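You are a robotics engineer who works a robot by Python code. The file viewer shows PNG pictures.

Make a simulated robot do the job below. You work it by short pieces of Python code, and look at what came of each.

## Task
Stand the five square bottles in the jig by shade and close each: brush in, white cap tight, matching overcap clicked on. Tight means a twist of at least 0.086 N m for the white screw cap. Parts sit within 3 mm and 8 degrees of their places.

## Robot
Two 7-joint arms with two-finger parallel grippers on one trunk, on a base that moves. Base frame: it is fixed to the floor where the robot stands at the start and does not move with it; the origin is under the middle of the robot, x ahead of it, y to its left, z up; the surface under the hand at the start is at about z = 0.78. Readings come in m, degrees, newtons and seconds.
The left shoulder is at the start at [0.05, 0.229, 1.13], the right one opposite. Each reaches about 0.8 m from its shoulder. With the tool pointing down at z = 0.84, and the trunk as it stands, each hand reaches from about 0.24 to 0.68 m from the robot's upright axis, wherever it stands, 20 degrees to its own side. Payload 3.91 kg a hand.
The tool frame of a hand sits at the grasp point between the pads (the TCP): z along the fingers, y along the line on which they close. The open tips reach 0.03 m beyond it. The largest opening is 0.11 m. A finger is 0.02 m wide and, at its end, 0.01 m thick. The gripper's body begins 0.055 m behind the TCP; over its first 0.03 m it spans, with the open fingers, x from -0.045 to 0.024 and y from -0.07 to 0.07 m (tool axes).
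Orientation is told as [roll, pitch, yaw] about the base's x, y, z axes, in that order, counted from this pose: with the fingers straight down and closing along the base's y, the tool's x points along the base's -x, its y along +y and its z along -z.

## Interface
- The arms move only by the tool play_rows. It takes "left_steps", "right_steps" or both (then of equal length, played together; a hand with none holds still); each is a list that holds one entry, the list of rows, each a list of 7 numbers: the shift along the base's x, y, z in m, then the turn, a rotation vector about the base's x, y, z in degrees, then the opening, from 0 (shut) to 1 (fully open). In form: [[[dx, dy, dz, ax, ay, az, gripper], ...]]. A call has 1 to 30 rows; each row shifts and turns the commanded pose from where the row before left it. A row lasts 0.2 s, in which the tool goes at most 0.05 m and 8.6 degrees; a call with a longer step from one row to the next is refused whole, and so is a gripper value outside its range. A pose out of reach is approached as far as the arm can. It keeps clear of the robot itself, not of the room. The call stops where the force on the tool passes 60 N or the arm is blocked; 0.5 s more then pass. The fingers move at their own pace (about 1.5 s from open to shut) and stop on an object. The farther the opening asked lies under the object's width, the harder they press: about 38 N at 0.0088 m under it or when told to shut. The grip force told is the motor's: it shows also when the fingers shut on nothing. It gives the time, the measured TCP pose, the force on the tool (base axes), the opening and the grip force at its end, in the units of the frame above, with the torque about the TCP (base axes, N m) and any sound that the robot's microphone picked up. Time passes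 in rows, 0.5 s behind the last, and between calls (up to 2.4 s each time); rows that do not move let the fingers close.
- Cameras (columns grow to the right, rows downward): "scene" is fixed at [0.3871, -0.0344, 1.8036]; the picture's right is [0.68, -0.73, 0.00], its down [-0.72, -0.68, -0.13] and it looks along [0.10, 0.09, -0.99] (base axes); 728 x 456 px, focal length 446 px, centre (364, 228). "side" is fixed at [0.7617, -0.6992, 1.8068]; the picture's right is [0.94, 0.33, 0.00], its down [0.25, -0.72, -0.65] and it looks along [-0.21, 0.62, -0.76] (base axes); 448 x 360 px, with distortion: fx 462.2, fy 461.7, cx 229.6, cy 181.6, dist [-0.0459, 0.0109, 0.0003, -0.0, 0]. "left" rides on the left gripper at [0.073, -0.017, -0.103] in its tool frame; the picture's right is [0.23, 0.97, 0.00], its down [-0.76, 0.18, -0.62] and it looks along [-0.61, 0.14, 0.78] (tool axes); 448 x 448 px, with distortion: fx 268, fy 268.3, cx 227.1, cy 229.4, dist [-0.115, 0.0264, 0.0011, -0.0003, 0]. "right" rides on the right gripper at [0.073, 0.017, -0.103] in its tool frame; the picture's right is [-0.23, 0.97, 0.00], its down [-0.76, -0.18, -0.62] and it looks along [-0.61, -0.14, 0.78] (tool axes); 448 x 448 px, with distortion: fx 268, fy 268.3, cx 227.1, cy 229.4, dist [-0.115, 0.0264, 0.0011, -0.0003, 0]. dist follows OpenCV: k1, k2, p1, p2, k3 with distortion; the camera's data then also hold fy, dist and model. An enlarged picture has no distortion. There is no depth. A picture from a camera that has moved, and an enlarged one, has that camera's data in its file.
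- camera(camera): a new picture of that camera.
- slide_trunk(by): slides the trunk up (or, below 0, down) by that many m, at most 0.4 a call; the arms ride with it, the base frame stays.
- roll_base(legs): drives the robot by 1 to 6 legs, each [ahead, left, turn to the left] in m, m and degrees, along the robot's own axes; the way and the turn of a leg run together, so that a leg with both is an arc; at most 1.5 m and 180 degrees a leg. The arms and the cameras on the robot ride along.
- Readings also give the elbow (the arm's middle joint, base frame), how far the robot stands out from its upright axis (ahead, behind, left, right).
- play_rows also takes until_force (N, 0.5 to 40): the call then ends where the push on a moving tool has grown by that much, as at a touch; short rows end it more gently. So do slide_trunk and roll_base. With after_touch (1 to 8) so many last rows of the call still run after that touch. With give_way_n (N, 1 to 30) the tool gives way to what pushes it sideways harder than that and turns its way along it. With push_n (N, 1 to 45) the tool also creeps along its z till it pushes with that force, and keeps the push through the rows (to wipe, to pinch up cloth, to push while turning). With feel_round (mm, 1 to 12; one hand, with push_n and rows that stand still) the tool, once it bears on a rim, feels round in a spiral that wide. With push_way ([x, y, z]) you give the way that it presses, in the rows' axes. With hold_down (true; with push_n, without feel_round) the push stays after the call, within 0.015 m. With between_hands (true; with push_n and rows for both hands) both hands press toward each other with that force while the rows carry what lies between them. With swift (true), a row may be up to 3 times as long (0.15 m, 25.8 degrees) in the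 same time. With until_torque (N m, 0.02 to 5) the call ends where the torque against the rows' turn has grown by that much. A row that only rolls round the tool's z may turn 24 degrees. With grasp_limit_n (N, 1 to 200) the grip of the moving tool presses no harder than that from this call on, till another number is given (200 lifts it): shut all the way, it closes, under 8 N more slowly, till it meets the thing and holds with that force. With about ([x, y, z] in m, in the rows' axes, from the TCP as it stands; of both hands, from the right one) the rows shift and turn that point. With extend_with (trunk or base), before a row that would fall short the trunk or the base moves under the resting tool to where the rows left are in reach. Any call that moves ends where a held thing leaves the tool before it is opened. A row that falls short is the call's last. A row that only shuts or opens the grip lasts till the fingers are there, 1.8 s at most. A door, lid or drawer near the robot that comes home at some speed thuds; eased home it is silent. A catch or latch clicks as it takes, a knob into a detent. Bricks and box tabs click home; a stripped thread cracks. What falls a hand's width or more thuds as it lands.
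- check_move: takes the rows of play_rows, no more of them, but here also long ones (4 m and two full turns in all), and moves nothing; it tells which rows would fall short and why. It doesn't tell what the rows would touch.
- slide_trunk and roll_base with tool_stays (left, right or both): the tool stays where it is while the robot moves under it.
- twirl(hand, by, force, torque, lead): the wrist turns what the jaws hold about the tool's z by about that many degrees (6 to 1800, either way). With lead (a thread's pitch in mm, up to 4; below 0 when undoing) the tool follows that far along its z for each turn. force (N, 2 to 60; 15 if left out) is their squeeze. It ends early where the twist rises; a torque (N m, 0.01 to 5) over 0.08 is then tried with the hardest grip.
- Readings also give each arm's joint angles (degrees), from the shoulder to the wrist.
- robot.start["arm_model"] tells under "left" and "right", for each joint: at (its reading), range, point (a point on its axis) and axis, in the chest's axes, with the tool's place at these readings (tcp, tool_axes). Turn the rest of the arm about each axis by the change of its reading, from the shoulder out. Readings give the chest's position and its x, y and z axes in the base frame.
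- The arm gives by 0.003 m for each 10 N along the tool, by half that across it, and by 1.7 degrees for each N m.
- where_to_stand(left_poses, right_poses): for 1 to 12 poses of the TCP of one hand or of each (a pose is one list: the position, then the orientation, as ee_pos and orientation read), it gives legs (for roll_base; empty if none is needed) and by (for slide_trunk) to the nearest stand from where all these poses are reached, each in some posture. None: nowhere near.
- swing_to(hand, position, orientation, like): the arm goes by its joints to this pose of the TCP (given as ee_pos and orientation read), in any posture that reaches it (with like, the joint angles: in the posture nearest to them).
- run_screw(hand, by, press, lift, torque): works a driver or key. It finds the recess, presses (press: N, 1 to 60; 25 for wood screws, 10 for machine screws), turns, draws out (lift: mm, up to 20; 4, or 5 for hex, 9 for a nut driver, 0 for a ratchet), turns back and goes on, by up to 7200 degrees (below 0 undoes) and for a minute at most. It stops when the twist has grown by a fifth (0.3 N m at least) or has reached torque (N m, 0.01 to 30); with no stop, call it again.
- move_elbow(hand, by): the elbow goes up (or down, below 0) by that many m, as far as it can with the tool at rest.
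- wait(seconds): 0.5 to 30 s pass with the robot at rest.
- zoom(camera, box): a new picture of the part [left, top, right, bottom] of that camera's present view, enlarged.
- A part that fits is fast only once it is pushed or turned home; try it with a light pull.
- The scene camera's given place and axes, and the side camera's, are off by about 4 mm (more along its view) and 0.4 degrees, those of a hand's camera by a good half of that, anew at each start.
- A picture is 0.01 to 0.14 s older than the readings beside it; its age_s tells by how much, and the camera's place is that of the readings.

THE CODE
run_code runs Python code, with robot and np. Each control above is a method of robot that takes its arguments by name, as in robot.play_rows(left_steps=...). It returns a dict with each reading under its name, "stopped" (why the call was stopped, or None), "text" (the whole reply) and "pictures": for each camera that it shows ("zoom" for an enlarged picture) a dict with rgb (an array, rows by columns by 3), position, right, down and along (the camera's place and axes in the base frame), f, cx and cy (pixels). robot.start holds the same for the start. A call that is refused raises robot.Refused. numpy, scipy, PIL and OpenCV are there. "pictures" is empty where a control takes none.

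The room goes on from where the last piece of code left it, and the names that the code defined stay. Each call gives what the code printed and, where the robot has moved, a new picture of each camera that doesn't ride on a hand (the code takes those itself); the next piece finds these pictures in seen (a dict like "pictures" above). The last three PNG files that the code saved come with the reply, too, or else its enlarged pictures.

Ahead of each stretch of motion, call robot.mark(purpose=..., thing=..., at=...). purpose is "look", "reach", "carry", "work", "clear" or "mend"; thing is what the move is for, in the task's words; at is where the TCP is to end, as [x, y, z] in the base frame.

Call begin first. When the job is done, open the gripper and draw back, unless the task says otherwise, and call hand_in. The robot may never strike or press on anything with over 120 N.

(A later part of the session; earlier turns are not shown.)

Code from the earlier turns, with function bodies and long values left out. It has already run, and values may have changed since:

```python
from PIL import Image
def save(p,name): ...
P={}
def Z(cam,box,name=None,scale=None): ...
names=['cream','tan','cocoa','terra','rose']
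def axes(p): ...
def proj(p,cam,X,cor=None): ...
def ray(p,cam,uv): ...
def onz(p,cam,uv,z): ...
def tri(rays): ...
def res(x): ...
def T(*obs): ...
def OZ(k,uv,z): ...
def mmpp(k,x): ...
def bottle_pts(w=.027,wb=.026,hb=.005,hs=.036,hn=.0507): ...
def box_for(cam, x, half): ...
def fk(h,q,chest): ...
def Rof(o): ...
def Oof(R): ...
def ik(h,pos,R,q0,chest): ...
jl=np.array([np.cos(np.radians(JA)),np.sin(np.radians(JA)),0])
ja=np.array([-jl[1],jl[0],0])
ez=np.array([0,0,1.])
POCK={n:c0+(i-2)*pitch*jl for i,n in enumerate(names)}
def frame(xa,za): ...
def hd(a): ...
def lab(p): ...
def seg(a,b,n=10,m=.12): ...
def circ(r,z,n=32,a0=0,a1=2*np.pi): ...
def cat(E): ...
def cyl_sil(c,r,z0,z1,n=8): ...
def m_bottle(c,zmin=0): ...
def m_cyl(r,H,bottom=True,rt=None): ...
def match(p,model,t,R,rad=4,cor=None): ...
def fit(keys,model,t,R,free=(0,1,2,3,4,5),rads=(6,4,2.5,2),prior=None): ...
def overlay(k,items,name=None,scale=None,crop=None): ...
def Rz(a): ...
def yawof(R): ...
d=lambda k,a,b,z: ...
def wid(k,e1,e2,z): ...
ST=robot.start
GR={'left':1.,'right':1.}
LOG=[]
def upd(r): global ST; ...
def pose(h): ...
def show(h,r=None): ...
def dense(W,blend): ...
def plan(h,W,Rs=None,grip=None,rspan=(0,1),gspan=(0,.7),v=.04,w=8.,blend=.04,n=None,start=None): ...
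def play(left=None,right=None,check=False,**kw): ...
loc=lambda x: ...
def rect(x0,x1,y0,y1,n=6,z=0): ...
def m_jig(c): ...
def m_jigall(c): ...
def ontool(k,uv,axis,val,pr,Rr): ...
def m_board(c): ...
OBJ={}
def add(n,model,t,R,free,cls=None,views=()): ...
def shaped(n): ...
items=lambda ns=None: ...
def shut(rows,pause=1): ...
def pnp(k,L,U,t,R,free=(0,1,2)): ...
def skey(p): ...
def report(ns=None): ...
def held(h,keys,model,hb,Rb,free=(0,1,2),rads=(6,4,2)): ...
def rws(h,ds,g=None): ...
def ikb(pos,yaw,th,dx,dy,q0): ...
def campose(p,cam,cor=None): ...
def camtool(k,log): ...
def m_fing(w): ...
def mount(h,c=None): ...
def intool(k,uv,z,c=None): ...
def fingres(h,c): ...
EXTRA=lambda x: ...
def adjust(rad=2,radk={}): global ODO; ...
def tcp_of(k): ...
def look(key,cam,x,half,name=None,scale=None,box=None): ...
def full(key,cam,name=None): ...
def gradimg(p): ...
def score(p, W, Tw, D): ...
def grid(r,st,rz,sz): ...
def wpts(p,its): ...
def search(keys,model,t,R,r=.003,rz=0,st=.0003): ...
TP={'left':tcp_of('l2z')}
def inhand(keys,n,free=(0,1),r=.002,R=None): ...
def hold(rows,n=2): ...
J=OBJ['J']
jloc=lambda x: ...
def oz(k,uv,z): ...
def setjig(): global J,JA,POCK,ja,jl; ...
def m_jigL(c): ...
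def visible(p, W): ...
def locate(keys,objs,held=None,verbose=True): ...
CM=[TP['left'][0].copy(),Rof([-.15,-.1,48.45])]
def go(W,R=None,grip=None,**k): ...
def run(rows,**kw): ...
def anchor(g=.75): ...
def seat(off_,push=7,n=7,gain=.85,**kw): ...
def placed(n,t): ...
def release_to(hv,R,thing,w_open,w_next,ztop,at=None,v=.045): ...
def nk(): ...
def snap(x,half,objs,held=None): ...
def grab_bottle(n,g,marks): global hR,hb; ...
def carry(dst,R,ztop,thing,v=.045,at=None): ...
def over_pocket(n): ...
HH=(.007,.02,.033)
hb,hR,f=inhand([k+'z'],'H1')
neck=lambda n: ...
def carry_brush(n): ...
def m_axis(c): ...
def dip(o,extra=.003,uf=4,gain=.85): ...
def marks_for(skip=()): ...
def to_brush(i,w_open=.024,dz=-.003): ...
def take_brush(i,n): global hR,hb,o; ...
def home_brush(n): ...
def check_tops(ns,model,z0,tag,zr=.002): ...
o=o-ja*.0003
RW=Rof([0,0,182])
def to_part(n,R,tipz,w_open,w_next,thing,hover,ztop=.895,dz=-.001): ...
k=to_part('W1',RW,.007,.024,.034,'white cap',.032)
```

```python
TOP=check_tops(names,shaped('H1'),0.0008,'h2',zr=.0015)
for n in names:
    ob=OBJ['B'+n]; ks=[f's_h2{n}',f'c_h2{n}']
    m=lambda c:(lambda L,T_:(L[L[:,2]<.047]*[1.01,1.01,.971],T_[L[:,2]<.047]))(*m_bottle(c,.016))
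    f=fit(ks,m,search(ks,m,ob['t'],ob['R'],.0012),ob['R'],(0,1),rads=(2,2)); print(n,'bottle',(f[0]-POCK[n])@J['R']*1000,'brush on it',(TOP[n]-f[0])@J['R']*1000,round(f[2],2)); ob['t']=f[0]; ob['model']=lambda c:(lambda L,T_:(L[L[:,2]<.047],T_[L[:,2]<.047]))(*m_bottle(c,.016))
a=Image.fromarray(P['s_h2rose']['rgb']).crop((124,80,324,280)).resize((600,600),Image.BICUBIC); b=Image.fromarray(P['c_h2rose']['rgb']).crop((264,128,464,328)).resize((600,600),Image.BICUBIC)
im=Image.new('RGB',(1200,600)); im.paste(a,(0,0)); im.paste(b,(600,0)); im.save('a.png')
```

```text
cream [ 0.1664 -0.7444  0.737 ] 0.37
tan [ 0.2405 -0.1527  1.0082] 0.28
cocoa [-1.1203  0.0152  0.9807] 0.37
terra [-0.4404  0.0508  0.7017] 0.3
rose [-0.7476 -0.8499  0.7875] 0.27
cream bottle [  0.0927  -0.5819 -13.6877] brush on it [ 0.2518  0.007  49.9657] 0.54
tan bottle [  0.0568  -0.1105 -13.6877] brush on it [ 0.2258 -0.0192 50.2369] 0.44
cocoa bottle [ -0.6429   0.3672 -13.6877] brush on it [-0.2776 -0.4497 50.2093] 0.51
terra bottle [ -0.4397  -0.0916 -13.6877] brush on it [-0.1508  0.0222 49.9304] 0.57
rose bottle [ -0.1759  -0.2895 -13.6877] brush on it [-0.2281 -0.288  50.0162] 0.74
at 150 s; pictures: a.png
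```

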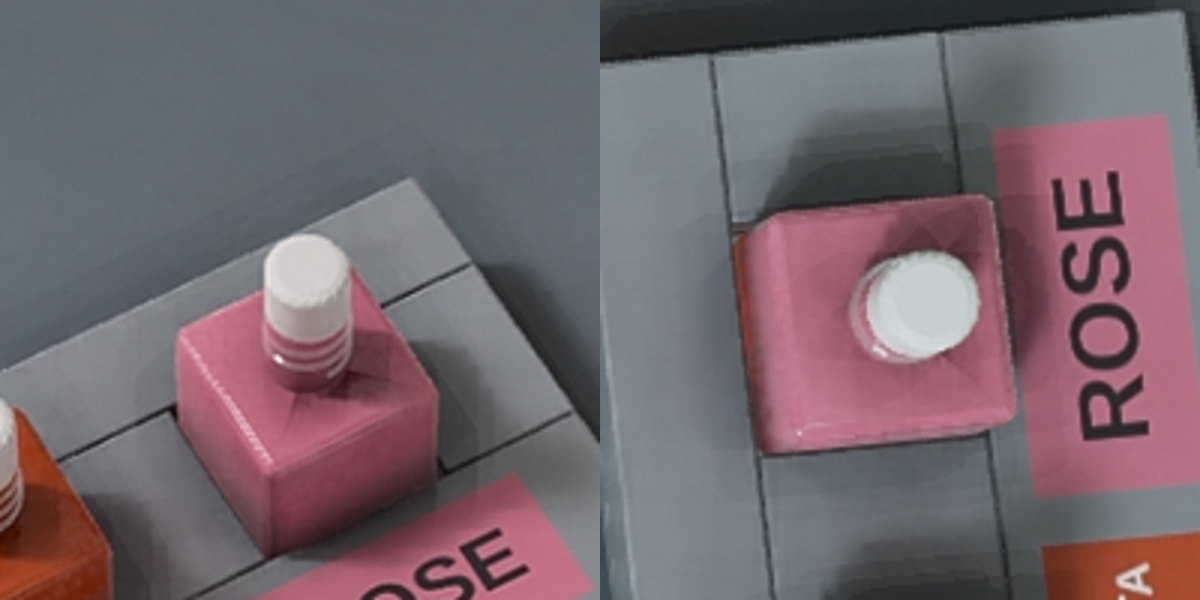

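```python
def grab_round(n,tipz,w,force,wr,held):
    global hb,hR
    ob=OBJ[n]; g=ob['t']+ez*(.03+tipz)
    run(go([g+ez*.015,g],None,w,v=.016))
    k=snap(ob['t']+ez*.012,.035,marks_for()); e=g-TP['left'][0]; e[2]=0; print('to centre',e*1000)
    rows=np.zeros((1,7)) if np.linalg.norm(e)<.0006 else shut(rws('left',[e*.9]),0)
    run(rows,grasp_limit_n=force); assert wr[0]<ST['left_gripper_width']<wr[1]
    ob['gone']=1
    k=snap(ob['t']+ez*.012,.035,marks_for(),held); CM[0]=TP['left'][0].copy(); hb,hR,f=inhand([k+'z'],n)
    overlay(k+'z',[(shaped(n),f[0],f[1])],'a.png',scale=1.3)
HW=(.0105,.008,.04)
grab_round('W1',.007,.030,20,(.016,.021),HW)
BTOP=.0095
def over_neck(n,part,held,ztarget):
    k=snap(neck(n)+ez*.005,.045,['JL']+['B'+m for m in names],held); tp,Rp=TP['left']; o=tp+Rp@hb-ztarget; print('off',o@J['R']*1000,(tp-CM[0])*1000)
    its=items(['JL']+['B'+m for m in names])+[(shaped(part),tp+Rp@hb,np.eye(3))]
    overlay(k+'z',its,'b.png',scale=2); return o
tgt=TOP['rose']+ez*.0088; dst=tgt+ez*.005-RW@hb
carry(dst,RW,.912,'white cap',at=dst-ez*.02)
o=over_neck('rose','W1',HW,tgt)
```

```text
left t 151.6 [0.588  0.1002 0.8256] [0.1, 0.3, -177.7] F [0.0, 0.1, 0.4] M [-0.02, 0.03, 0.0] w 0.0303 0.0 q [  74   49  -87   83 -100   79   57] stop: None
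  >> left joints allow a turn about the tool's z of: [230.0, -110.0]
located [0.5884 0.101  0.8255] [   0.13    0.3  -177.69] stn [ 0.19 -0.54 -0.46 -0.1   0.1  -0.13] res 0.51 228
to centre [-0.799   0.3119  0.    ]
left t 152.9 [0.5872 0.1009 0.8252] [0.1, 0.4, -177.7] F [-0.7, -0.1, 0.3] M [-0.02, 0.02, 0.01] w 0.0178 17.6 q [  74   49  -87   83 -100   79   58] stop: None
  >> left joints allow a turn about the tool's z of: [230.0, -110.0]
located [0.5869 0.1006 0.825 ] [   0.19    0.32 -177.78] stn [-0.24 -0.32  0.12  0.02 -0.04 -0.06] res 0.32 98
moved [-0.1305 -0.8859  0.    ] in tool [ 0.4327  0.0856 36.5589] 0.0 0.72
left t 155.1 [ 0.5571 -0.1011  0.8887] [0.1, 0.4, -177.7] F [0.0, -0.8, -0.3] M [-0.01, 0.02, -0.02] w 0.0178 17.2 q [ 82  20 -86  70 -97  88  72] stop: None
  >> left joints allow a turn about the tool's z of: [240.0, -100.0]
located [ 0.5564 -0.1009  0.8884] [   0.13    0.42 -177.75] stn [ 0.52 -0.1   0.18 -0.14  0.1   0.25] res 0.23 390
off [-0.7706 -0.18    4.9633] [-0.6455 -0.6258 -0.0411]
at 155 s; pictures: scene, side, a.png, b.png
```

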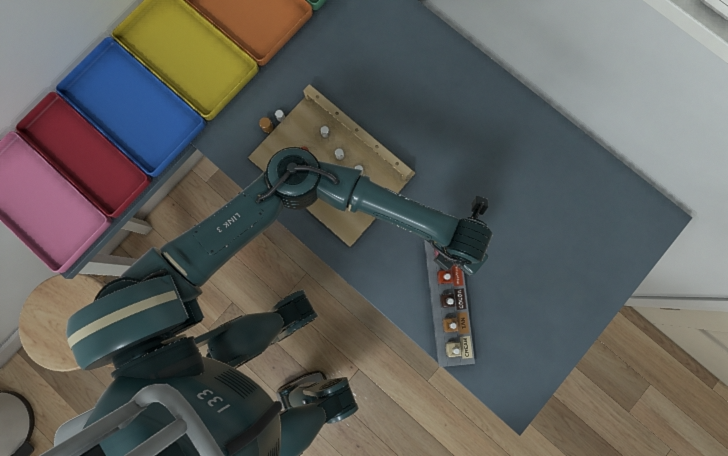

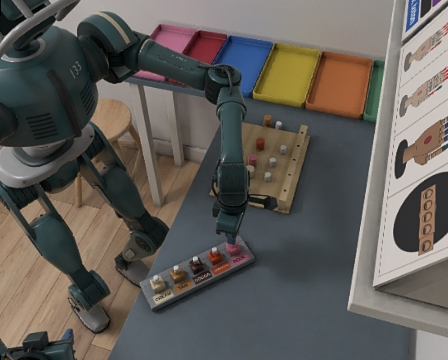

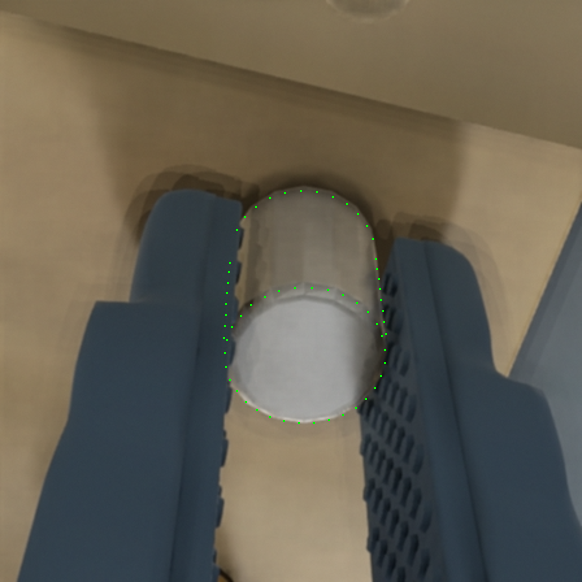

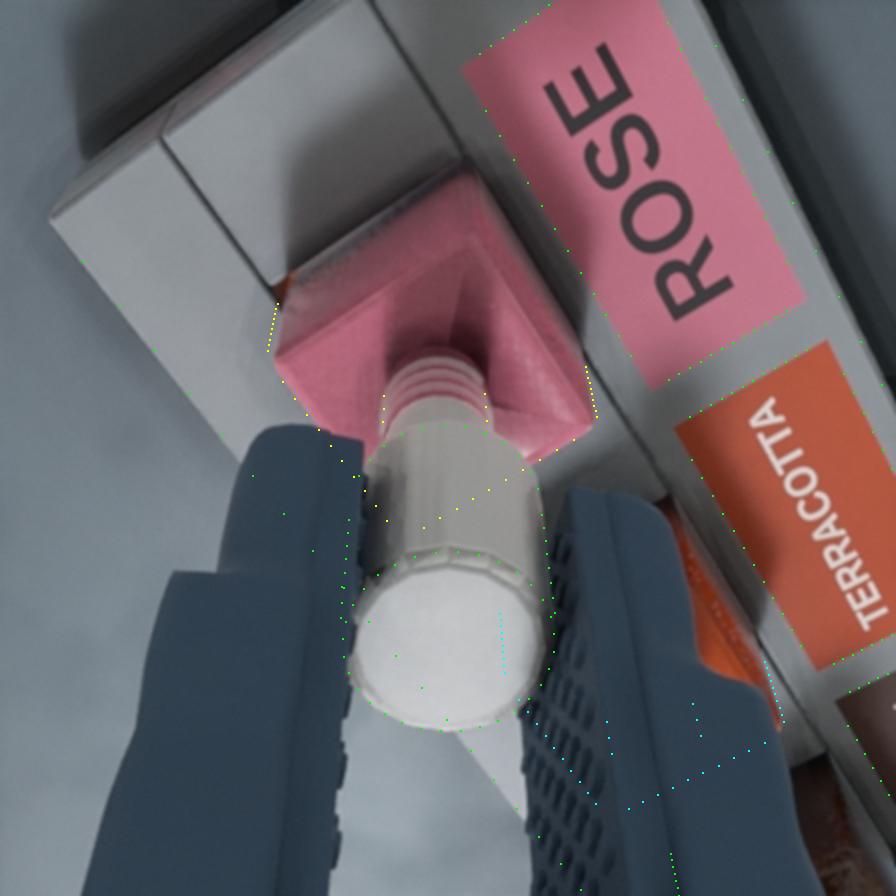

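```python
seat(o,push=5,n=8,gain=.85)
o=over_neck('rose','W1',HW,TOP['rose']); look('s17','side',neck('rose'),.03,'c.png');
```

```text
left t 157.3 [ 0.5567 -0.1     0.8683] [0.1, 0.4, -177.7] F [-1.1, -0.2, 0.4] M [0.0, 0.0, -0.01] w 0.0178 17.6 q [ 80  20 -87  69 -98  86  72] stop: None
  >> left joints allow a turn about the tool's z of: [240.0, -100.0]
sank 20.1
located [ 0.5572 -0.0998  0.869 ] [   0.06    0.37 -177.88] stn [ 0.5  -0.03 -0.36 -0.12  0.43 -0.15] res 0.24 330
off [ 0.6337  0.0002 -5.6818] [0.5457 0.2202 0.6517]
at 157 s; pictures: scene, side, b.png, c.png
```

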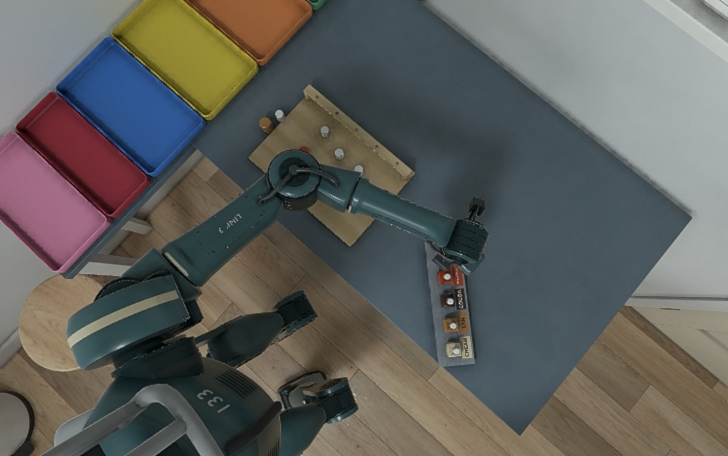

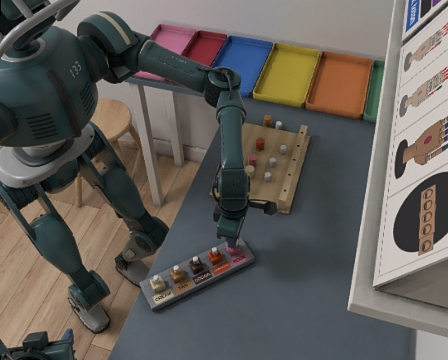

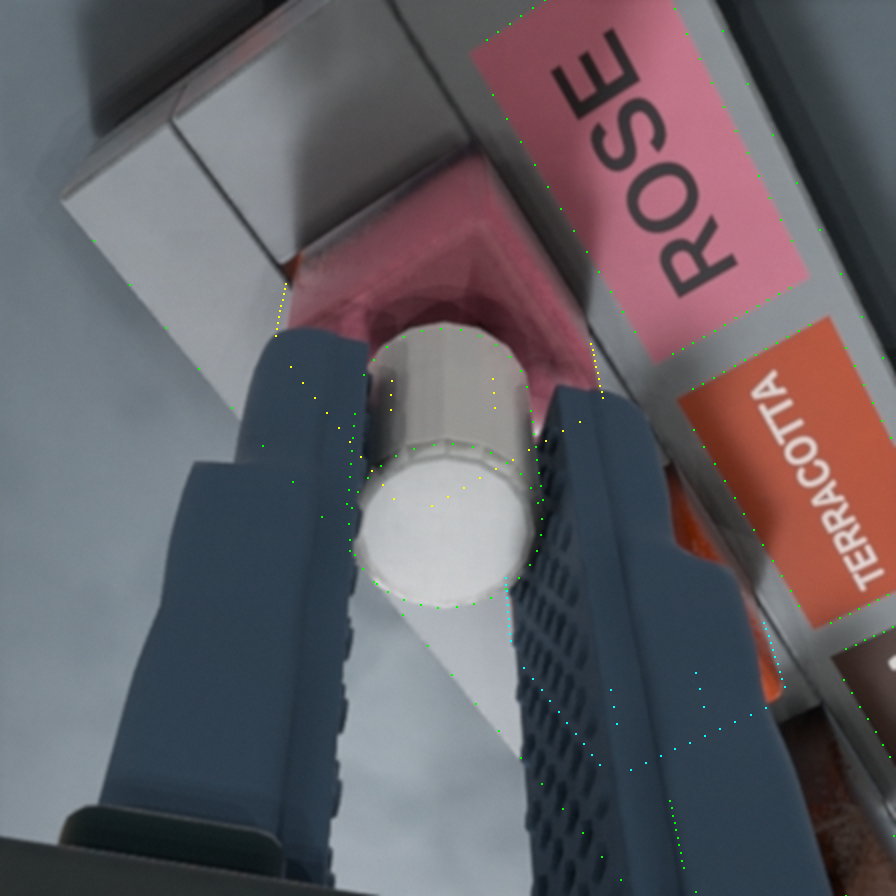

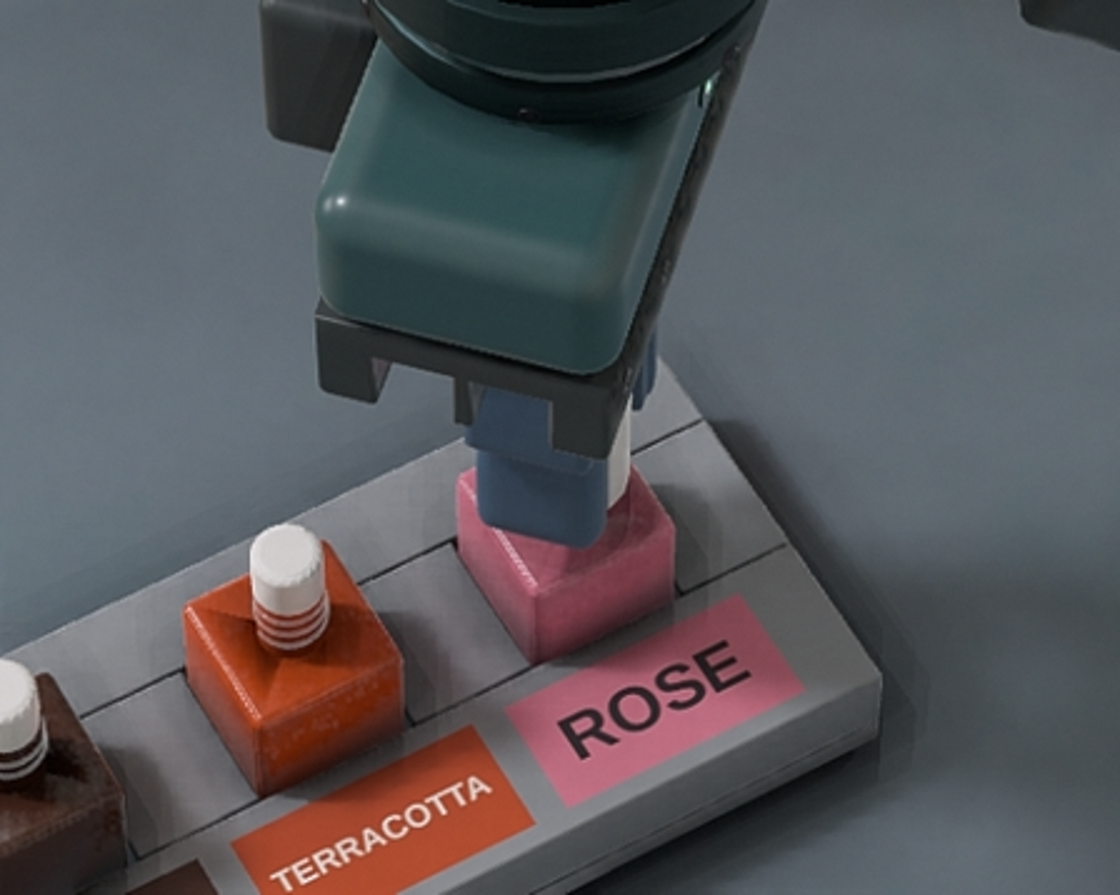

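```python
run(rws('left',[-jl*.0003-ez*.002]+[-ez*.002]*5),until_force=4)
o=over_neck('rose','W1',HW,TOP['rose'])
```

```text
left t 158.5 [ 0.5563 -0.1002  0.8668] [0.1, 0.4, -177.7] F [0.2, 0.2, 0.6] M [0.02, 0.03, -0.02] w 0.0178 17.9 q [ 80  20 -87  69 -99  86  72] stop: stopped in row 3 (left hand): the force on the tool changed by as much as was asked; the commanded pose now lies on the row's line, as far along as the tool got
  >> left joints allow a turn about the tool's z of: [240.0, -100.0] | stopped in row 3 (left hand): the force on the tool changed by as much as was asked; the commanded pose now lies on the row's line, as far along as the tool got
located [ 0.5563 -0.1     0.8668] [   0.03    0.33 -177.77] stn [ 0.08 -0.43  0.2  -0.    0.01  0.16] res 0.23 334
off [-0.1768  0.6389 -7.8778] [-0.0418  0.2178 -0.0436]
at 158 s; pictures: scene, side, b.png
```

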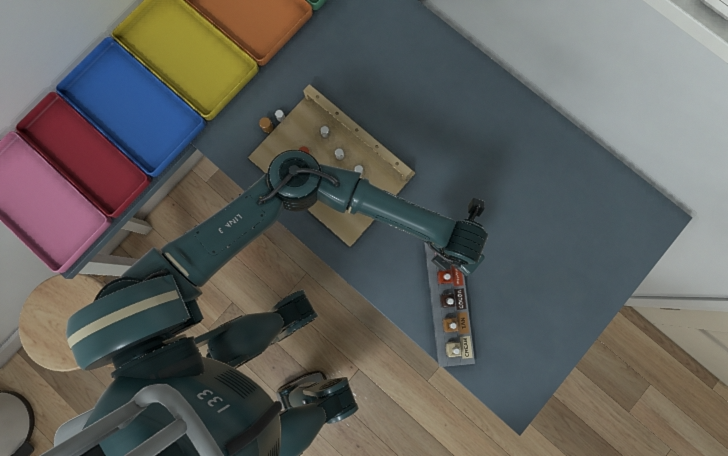

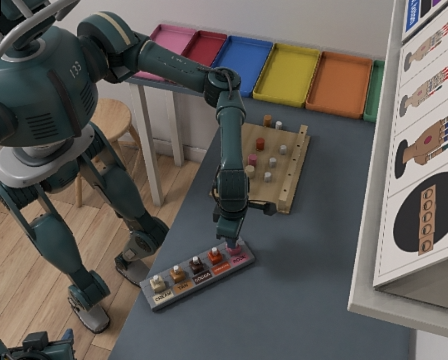

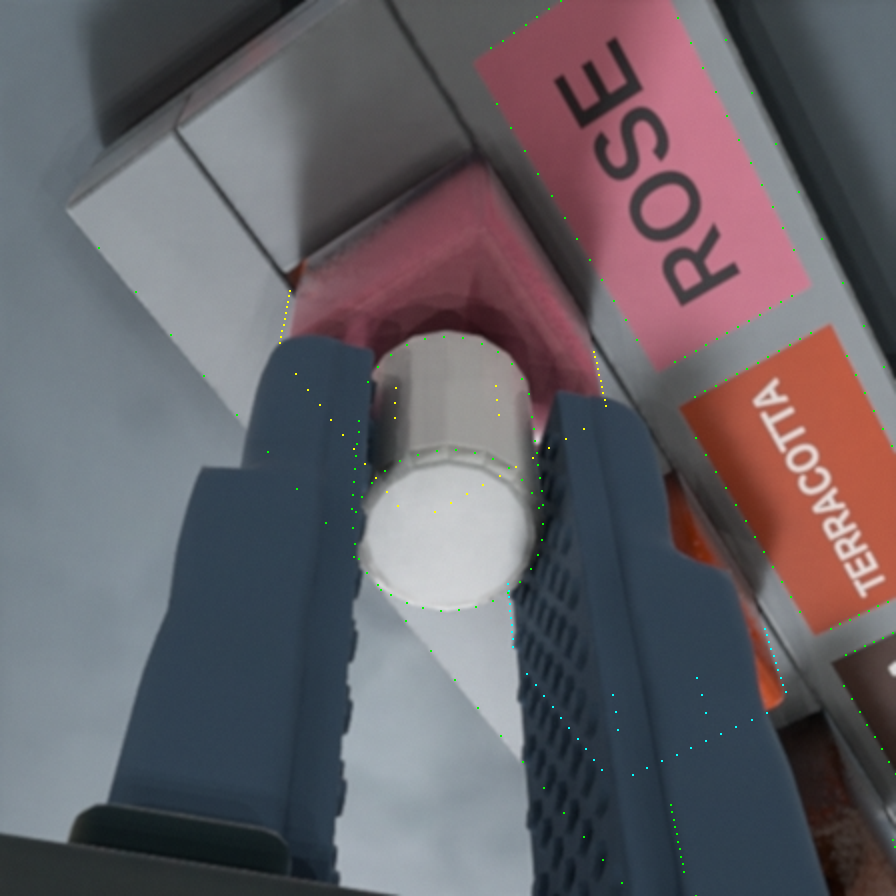

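```python
robot.mark(purpose='work',thing='white cap',at=(TP['left'][0]-ez*.004).tolist())
def tw(**k):
    r=upd(robot.twirl(hand='left',**k)); show('left'); print('  >>',' | '.join(l for l in r['text'].split('\n') if not l.startswith(('time','left_','right_','trunk','robot x','stands','chest'))))
    CM[0],CM[1]=pose('left'); GR['left']=ST['left_gripper_width']/.11; return r
r=tw(by=1080,force=15,torque=.12,lead=3.2)
k=snap(neck('rose')+ez*.005,.045,['JL']+['B'+m for m in names],HW)
look('s18','side',neck('rose'),.03)
t=search([k+'z'],shaped('W1'),neck('rose')-ez*.011,np.eye(3),.001,.004); f=fit([k+'z','s18'],shaped('W1'),t,np.eye(3),(0,1,2),rads=(3,2)); print('cap',(f[0]-TOP['rose'])@J['R']*1000,f[2])
its=items(['JL','Brose'])+[(shaped('W1'),f[0],np.eye(3))]; overlay(k+'z',its,'a.png',scale=2); overlay('s18',its,'b.png');
```

```text
left t 191.6 [ 0.5572 -0.0994  0.8627] [-0.3, 0.3, 36.1] F [0.7, 0.1, 0.1] M [0.02, 0.01, -0.01] w 0.0293 0.0 q [ 81  20 -90  69 -97  84 -74] stop: the twist at the wrist rose to the torque asked for
  >> fingers rolled: 531.0 | strokes: 5 | stopped: the twist at the wrist rose to the torque asked for
located [ 0.557  -0.0993  0.8619] [-0.39  0.18 36.14] stn [-0.52 -0.62  0.3   0.08 -0.07 -0.04] res 0.43 283
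cap [  0.0443   0.6323 -11.8323] 0.5355140047118825
at 192 s; pictures: scene, side, a.png, b.png
```

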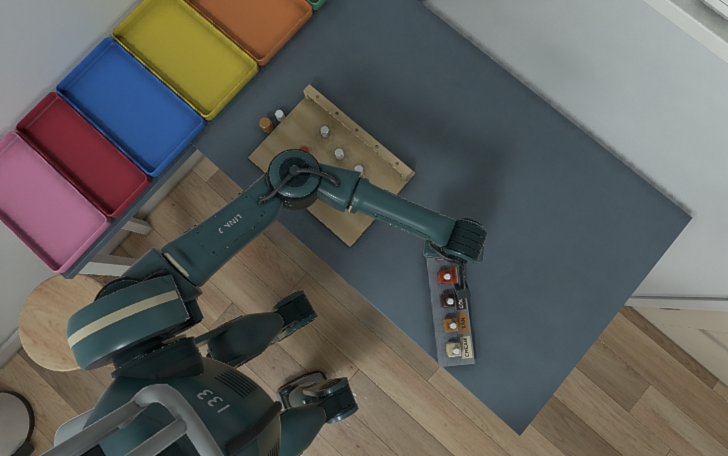

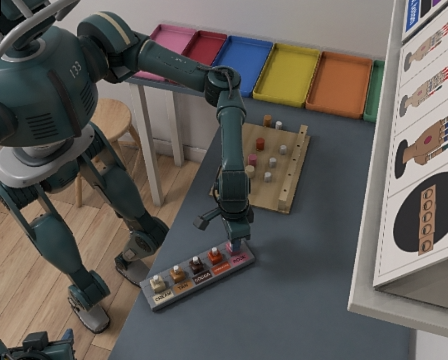

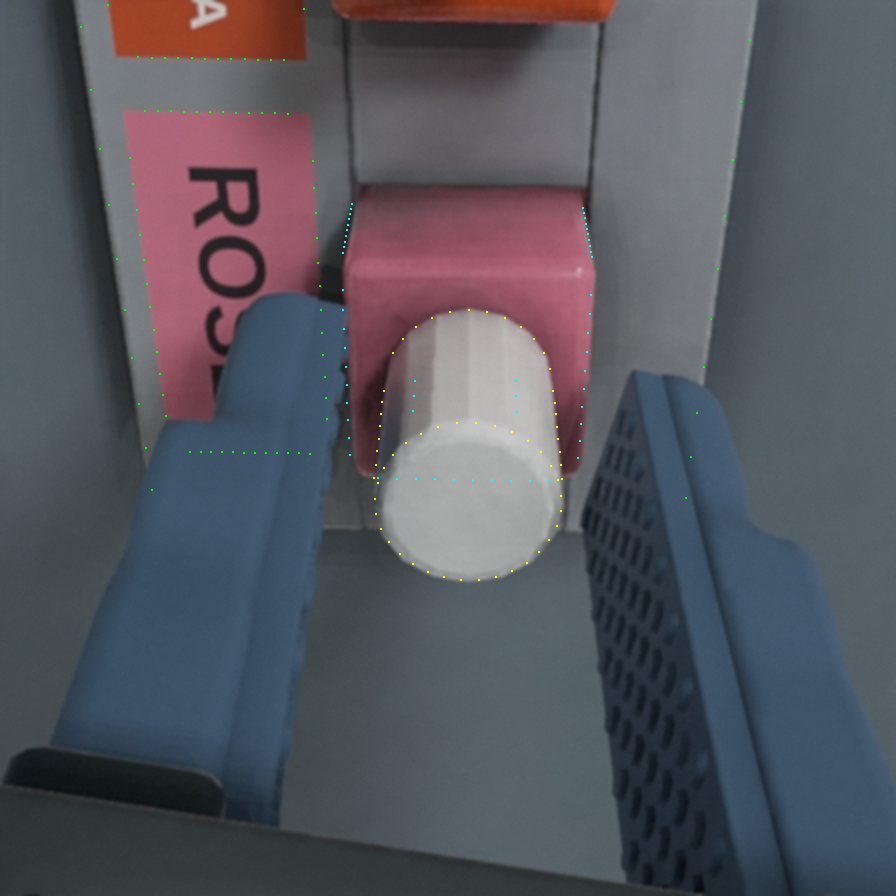

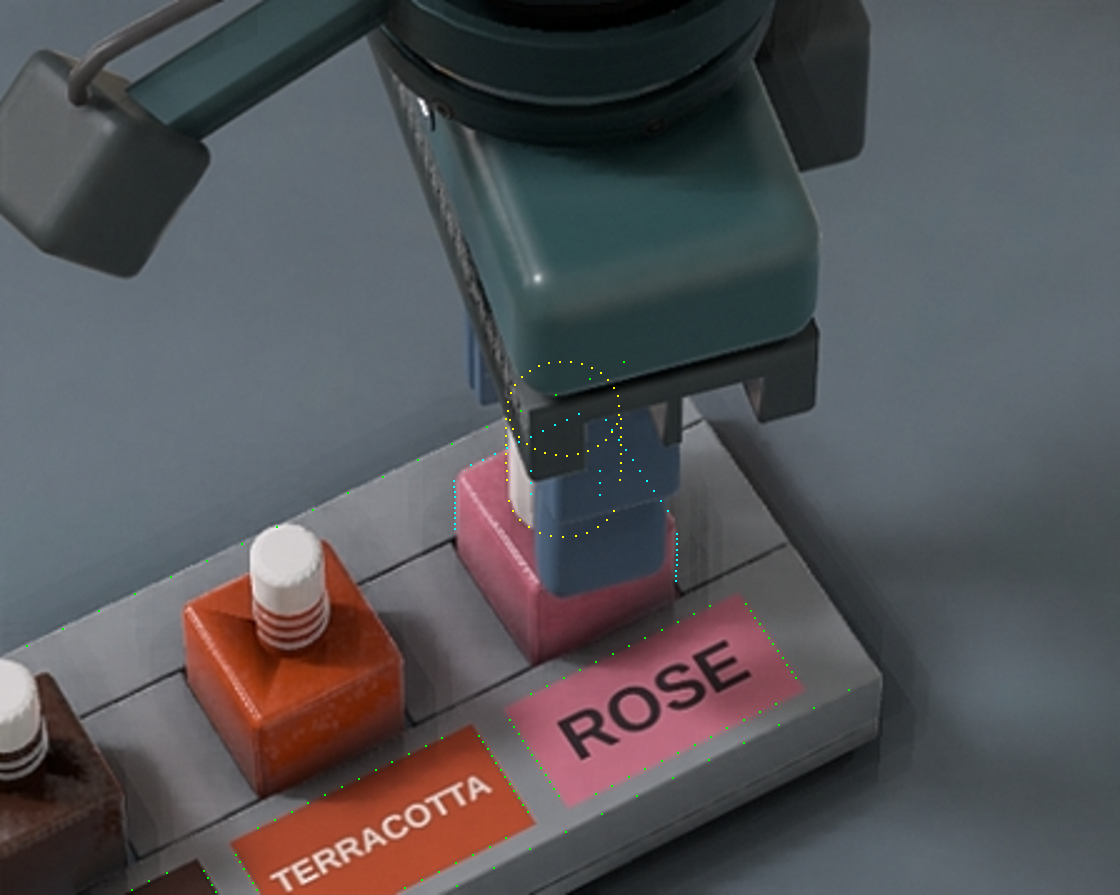

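```python
CAP={'rose':f[0]}
e=f[0]-TP['left'][0]; e[2]=0; print(e*1000)
run(np.zeros((1,7)),grasp_limit_n=35); y0=ST['left_orientation'][2]; print(ST['left_moment'])
r=play(left=[[0,0,0,0,0,-.6,0]]*20,until_torque=.10); print('turned',y0-ST['left_orientation'][2])
Ms=[ST['left_moment'][2]]
r=upd(robot.wait(seconds=.5)); show('left'); CM[0],CM[1]=pose('left')
```

```text
[ 0.0817 -0.6021  0.    ]
left t 192.2 [ 0.5572 -0.0994  0.8627] [-0.3, 0.3, 36.1] F [0.8, 0.0, -0.1] M [0.0, 0.0, -0.01] w 0.0179 38.0 q [ 81  20 -90  69 -97  84 -74] stop: None
  >> left joints allow a turn about the tool's z of: [90.0, -250.0]
[0.0, 0.0, -0.01]
left t 193.9 [ 0.5576 -0.0993  0.8632] [-0.4, 0.5, 33.6] F [-0.8, -1.1, 0.2] M [-0.01, 0.02, 0.04] w 0.0179 38.0 q [ 81  20 -89  68 -96  84 -77] stop: stopped in row 6 (left hand): the torque grew by the amount asked; the commanded pose is now the measured one
  >> left joints allow a turn about the tool's z of: [90.0, -250.0] | stopped in row 6 (left hand): the torque grew by the amount asked; the commanded pose is now the measured one
turned 2.5
left t 194.4 [ 0.5576 -0.0993  0.8632] [-0.4, 0.5, 33.6] F [-0.5, -0.4, 0.6] M [-0.03, 0.01, 0.02] w 0.0179 37.7 q [ 81  20 -90  68 -96  84 -77] stop: None
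at 194 s; pictures: scene, side
```

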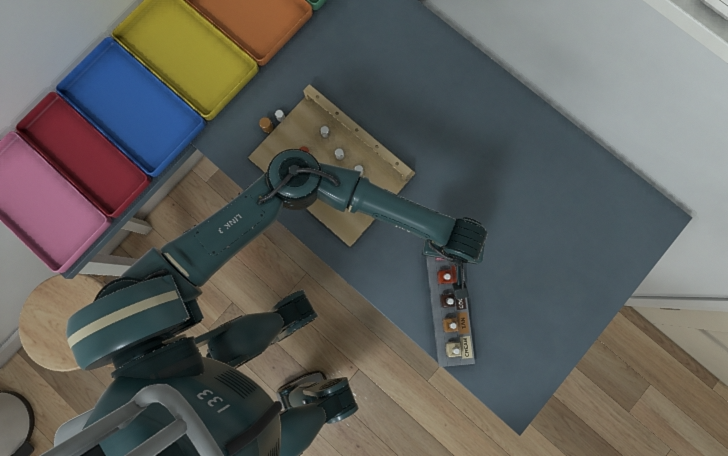

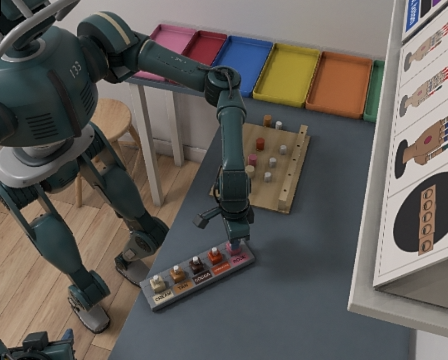

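```python
r=play(left=[[0,0,0,0,0,-.3,0],[0]*7,[0]*7]); Ms=[ST['left_moment'][2]]
for _ in range(5): r=upd(robot.wait(seconds=.5)); Ms.append(r['left_moment'][2])
print(Ms,np.mean(Ms),ST['left_orientation']); print([round(l['left_moment'][2],2) for l in LOG[:30]])
```

```text
left t 195.0 [ 0.5576 -0.0993  0.8632] [-0.4, 0.5, 33.3] F [-1.3, -1.5, -0.4] M [0.0, 0.03, 0.12] w 0.0179 38.3 q [ 81  20 -90  68 -96  84 -78] stop: None
  >> left joints allow a turn about the tool's z of: [90.0, -250.0]
[0.12, 0.08, 0.11, 0.08, 0.03, 0.1] 0.08666666666666667 [-0.4, 0.5, 33.2]
[-0.03, -0.01, -0.03, 0.02, 0.01, 0.01, 0.0, -0.02, 0.05, -0.02, -0.01, -0.04, 0.03, 0.01, -0.03, -0.02, -0.03, -0.03, 0.03, -0.01, -0.03, 0.04, -0.01, -0.01, -0.02, 0.0, 0.01, -0.03, 0.03, -0.01]
at 198 s; pictures: scene, side
```

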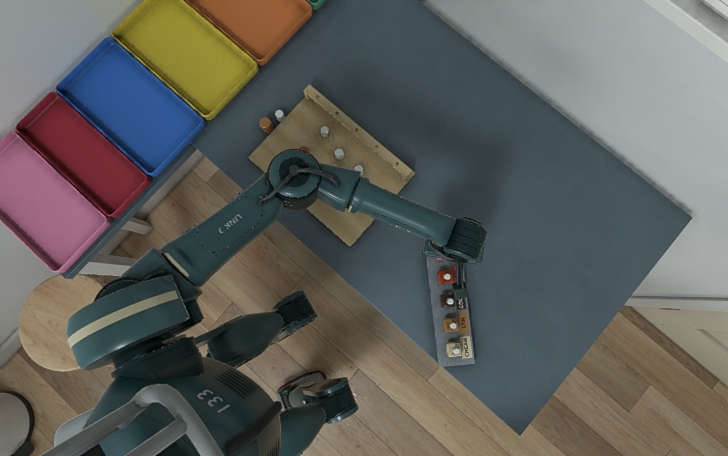

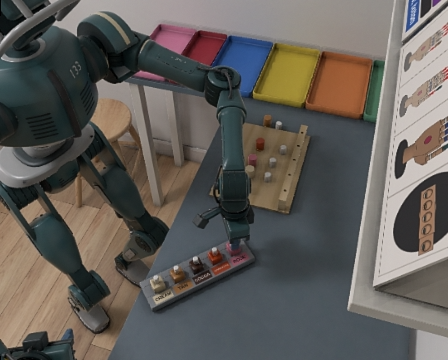

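```python
r=play(left=[[0,0,0,0,0,-.25,0],[0]*7,[0]*7]); Ms=[ST['left_moment'][2]]
for _ in range(4): r=upd(robot.wait(seconds=.5)); Ms.append(r['left_moment'][2])
print(Ms,np.mean(Ms),ST['left_orientation']); CM[0],CM[1]=pose('left')
```

```text
left t 198.2 [ 0.5568 -0.1     0.8639] [-0.3, 0.5, 33.3] F [1.2, 0.2, -1.7] M [0.0, -0.03, 0.07] w 0.0179 37.7 q [ 81  20 -90  68 -96  84 -78] stop: None
  >> left joints allow a turn about the tool's z of: [90.0, -250.0]
[0.07, 0.1, 0.05, 0.08, 0.05] 0.07 [-0.3, 0.5, 33.3]
at 200 s; pictures: scene, side
```

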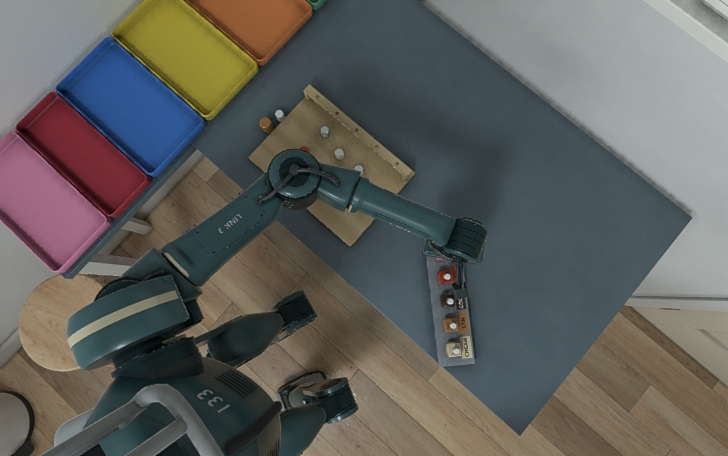

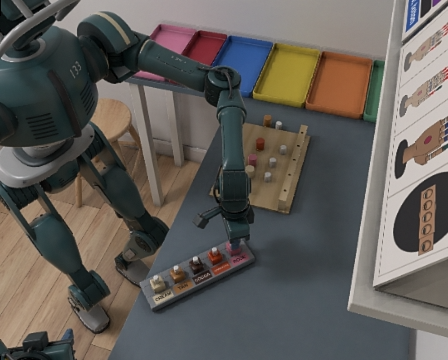

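```python
y0=ST['left_orientation'][2]
r=play(left=[[0,0,0,0,0,-.5,0]]*16,until_torque=.06); print('turned',y0-ST['left_orientation'][2]); CM[0],CM[1]=pose('left')
```

```text
left t 201.0 [ 0.5569 -0.1001  0.8642] [-0.3, 0.6, 33.0] F [-0.2, 0.3, 0.8] M [0.02, 0.04, 0.06] w 0.0178 38.0 q [ 81  20 -89  68 -96  84 -78] stop: stopped in row 2 (left hand): the torque grew by the amount asked; the commanded pose is now the measured one
  >> left joints allow a turn about the tool's z of: [90.0, -250.0] | stopped in row 2 (left hand): the torque grew by the amount asked; the commanded pose is now the measured one
turned 0.29999999999999716
at 201 s; pictures: scene, side
```

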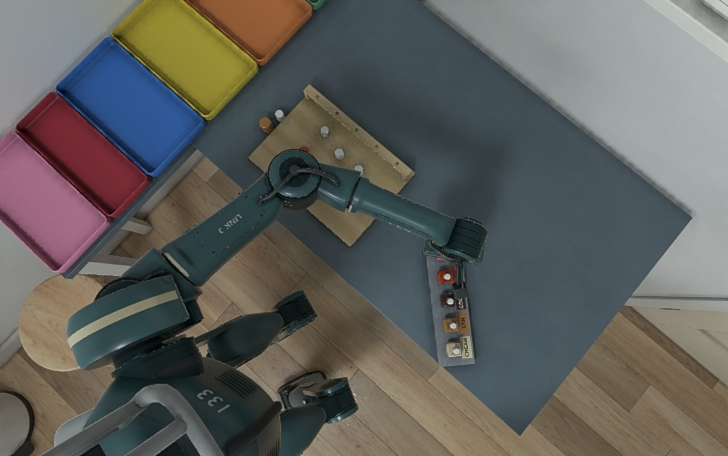

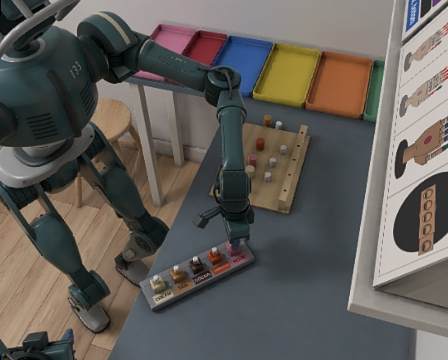

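```python
def next_cap(w,n,tipz=.007,relocate=None):
    global o
    assert abs(((ST['left_orientation'][2]-182)+180)%360-180)<179
    q7=ST['left_joint angles'][6]; y=ST['left_orientation'][2]; dy=(182-y+180)%360-180; assert -40<q7+dy<140,(q7,dy)
    TP['left']=pose('left'); CM[1]=pose('left')[1]
    k=to_part(w,RW,tipz,.031,.034,'white cap',.032,ztop=.90,dz=0)
    grab_round(w,tipz,.030,20,(.016,.021),HW)
    tgt=TOP[n]+ez*.0088; dst=tgt+ez*.004-RW@hb
    carry(dst,RW,.914,'white cap',at=dst-ez*.02)
    o=over_neck(n,w,HW,tgt)
next_cap('W2','terra')
```

```text
left t 206.4 [0.5715 0.1693 0.8575] [-0.2, -0.2, -178.1] F [0.6, 0.2, -1.2] M [0.04, 0.0, 0.01] w 0.0329 0.2 q [ 75  62 -84  92 -97  83  53] stop: None
  >> left joints allow a turn about the tool's z of: [220.0, -120.0]
located [0.5717 0.1699 0.8567] [  -0.16   -0.25 -178.09] stn [ 0.18 -0.87  0.07  0.07 -0.07  0.04] res 0.34 380
true-cmd [ 1.32  3.05 -0.78]
W2 at [0.0334 0.0195 0.    ] 0.6
left t 207.5 [0.5694 0.1649 0.826 ] [-0.2, -0.2, -178.2] F [-0.3, 0.7, -0.3] M [-0.01, -0.01, -0.02] w 0.0301 0.1 q [ 72  60 -86  90 -99  79  53] stop: None
  >> left joints allow a turn about the tool's z of: [220.0, -120.0]
located [0.569  0.1667 0.8253] [  -0.17   -0.2  -178.26] stn [-0.63 -1.27 -0.46  0.14 -0.32  0.07] res 0.34 247
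to centre [1.3987 0.1171 0.    ]
left t 208.6 [0.5725 0.1658 0.8245] [0.1, 0.0, -178.2] F [0.1, -0.1, 0.2] M [-0.02, 0.0, -0.02] w 0.0178 18.6 q [ 72  60 -85  90 -99  78  53] stop: None
  >> left joints allow a turn about the tool's z of: [220.0, -120.0]
located [0.5709 0.1662 0.8253] [   0.01   -0.04 -178.18] stn [-0.19  0.6  -0.11 -0.17 -0.12 -0.03] res 0.31 133
moved [-0.0059 -0.8042  0.    ] in tool [-0.4691  0.1721 36.8016] 0.0 0.7
left t 211.2 [ 0.5233 -0.1399  0.8883] [0.1, 0.0, -178.2] F [0.2, 0.1, -0.3] M [-0.01, 0.05, -0.03] w 0.0178 18.1 q [ 82  15 -86  70 -98  89  78] stop: None
  >> left joints allow a turn about the tool's z of: [250.0, -90.0]
located [ 0.5226 -0.1392  0.888 ] [   0.01   -0.08 -178.26] stn [ 0.13 -0.55  0.15  0.16  0.2  -0.25] res 0.3 496
off [-0.4594  0.2115  4.432 ] [-0.412  -0.1968  0.4313]
at 211 s; pictures: scene, side, a.png, b.png
```

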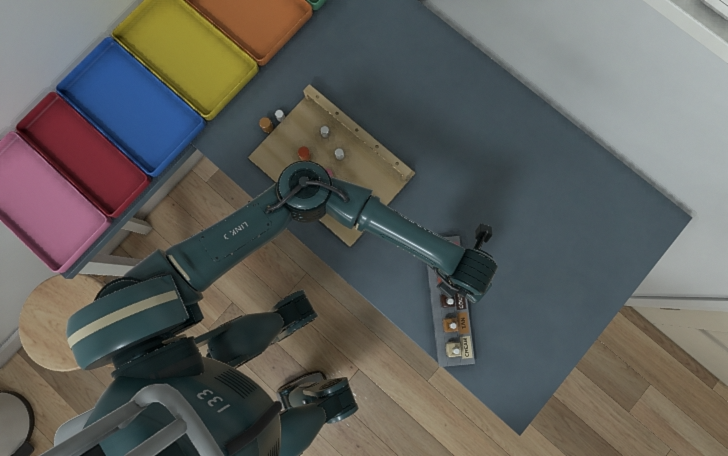

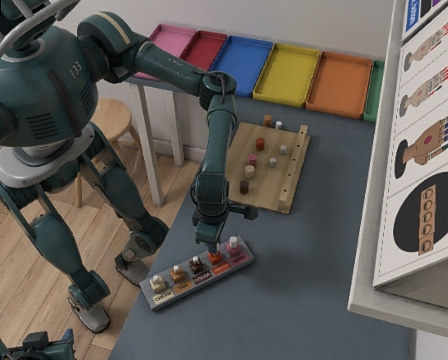

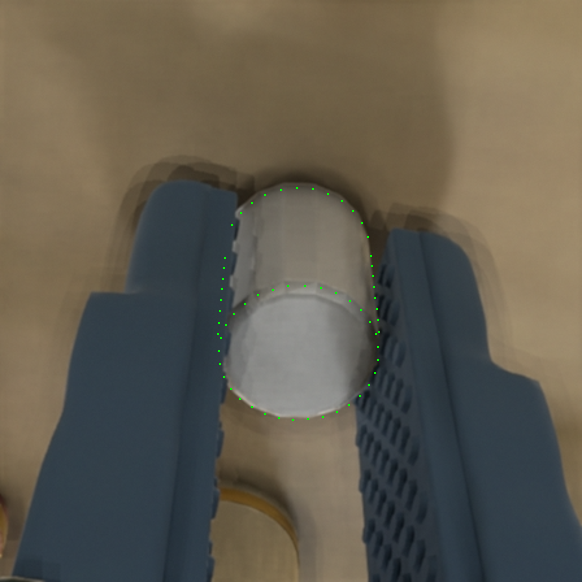

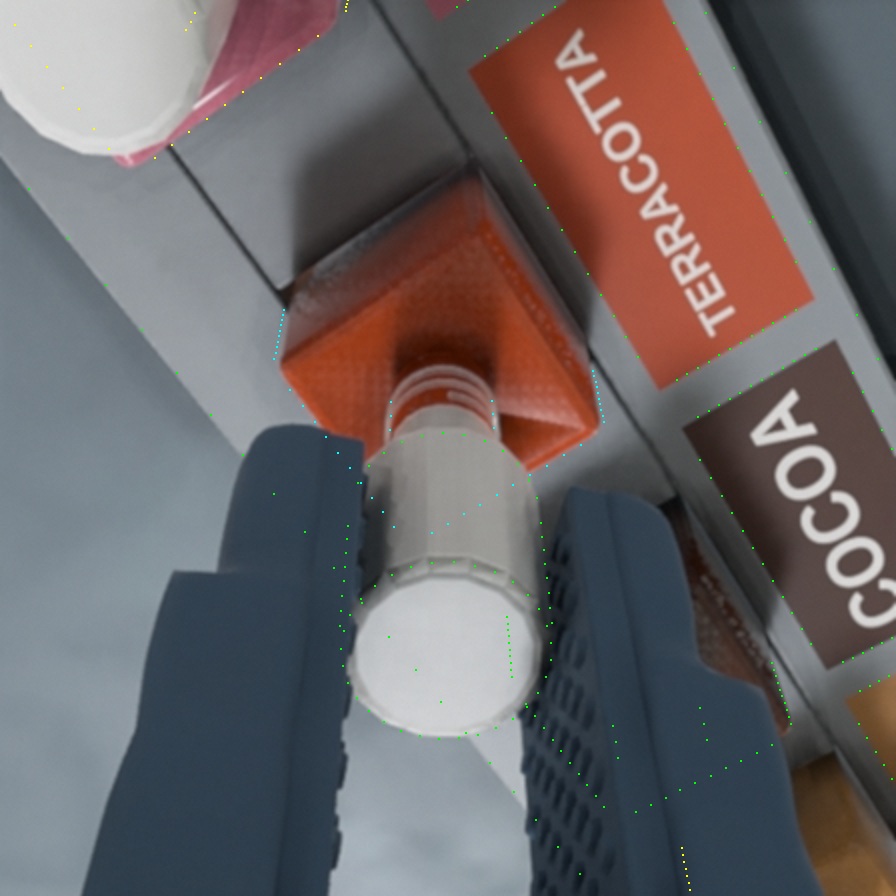

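```python
def set_cap(w,n):
    global o
    d_=-o*.8; d_[2]=-.002; rest=o[2]+.0088+.0079+.004-.002; m=int(np.ceil(rest/.004))
    r=run(rws('left',[d_]+[-ez*rest/m]*m),until_force=4)
    o=over_neck(n,w,HW,TOP[n]); assert r['stopped'] and -.0095<o[2]<-.0065
def screw_cap(w,n):
    robot.mark(purpose='work',thing='white cap',at=(TP['left'][0]-ez*.004).tolist())
    r=tw(by=1080,force=15,torque=.13,lead=3.0)
    k=snap(neck(n)+ez*.005,.045,['JL']+['B'+m for m in names],HW)
    t=search([k+'z'],shaped(w),neck(n)-ez*.011,np.eye(3),.001,.003); f=fit([k+'z'],shaped(w),t,np.eye(3),(0,1,2),rads=(3,2)); print('cap',(f[0]-TOP[n])@J['R']*1000,f[2]); CAP[n]=f[0]
    overlay(k+'z',items(['JL','B'+n])+[(shaped(w),f[0],np.eye(3))],'a.png',scale=1.6)
set_cap('W2','terra'); screw_cap('W2','terra')
```

```text
left t 213.3 [ 0.5227 -0.1388  0.8688] [0.1, 0.0, -178.3] F [-0.5, 0.4, 1.4] M [0.01, -0.04, -0.01] w 0.0178 18.6 q [ 80  15 -87  70 -99  87  78] stop: stopped in row 7 (left hand): the force on the tool changed by as much as was asked; the commanded pose now lies on the row's line, as far along as the tool got
  >> left joints allow a turn about the tool's z of: [250.0, -90.0] | stopped in row 7 (left hand): the force on the tool changed by as much as was asked; the commanded pose now lies on the row's line, as far along as the tool got
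located [ 0.5224 -0.1384  0.8673] [   0.1    -0.   -178.27] stn [ 0.46 -0.29  0.37 -0.02  0.22  0.02] res 0.28 458
off [ 0.0418  0.7775 -7.4986] [-0.2583  0.435  -1.5049]
left t 247.1 [ 0.5228 -0.1396  0.8636] [0.0, -0.3, 27.7] F [0.2, -0.6, 0.4] M [0.05, 0.02, -0.01] w 0.0293 0.0 q [ 82  15 -92  70 -96  84 -76] stop: the twist at the wrist rose to the torque asked for
  >> fingers rolled: 548.0 | strokes: 5 | stopped: the twist at the wrist rose to the torque asked for
located [ 0.5229 -0.1388  0.863 ] [ 0.05 -0.42 27.73] stn [-0.82 -0.21  0.41 -0.17 -0.04 -0.15] res 0.51 368
cap [ -0.0562  -0.1185 -10.8133] 0.46487344760463883
at 247 s; pictures: scene, side, b.png, a.png
```

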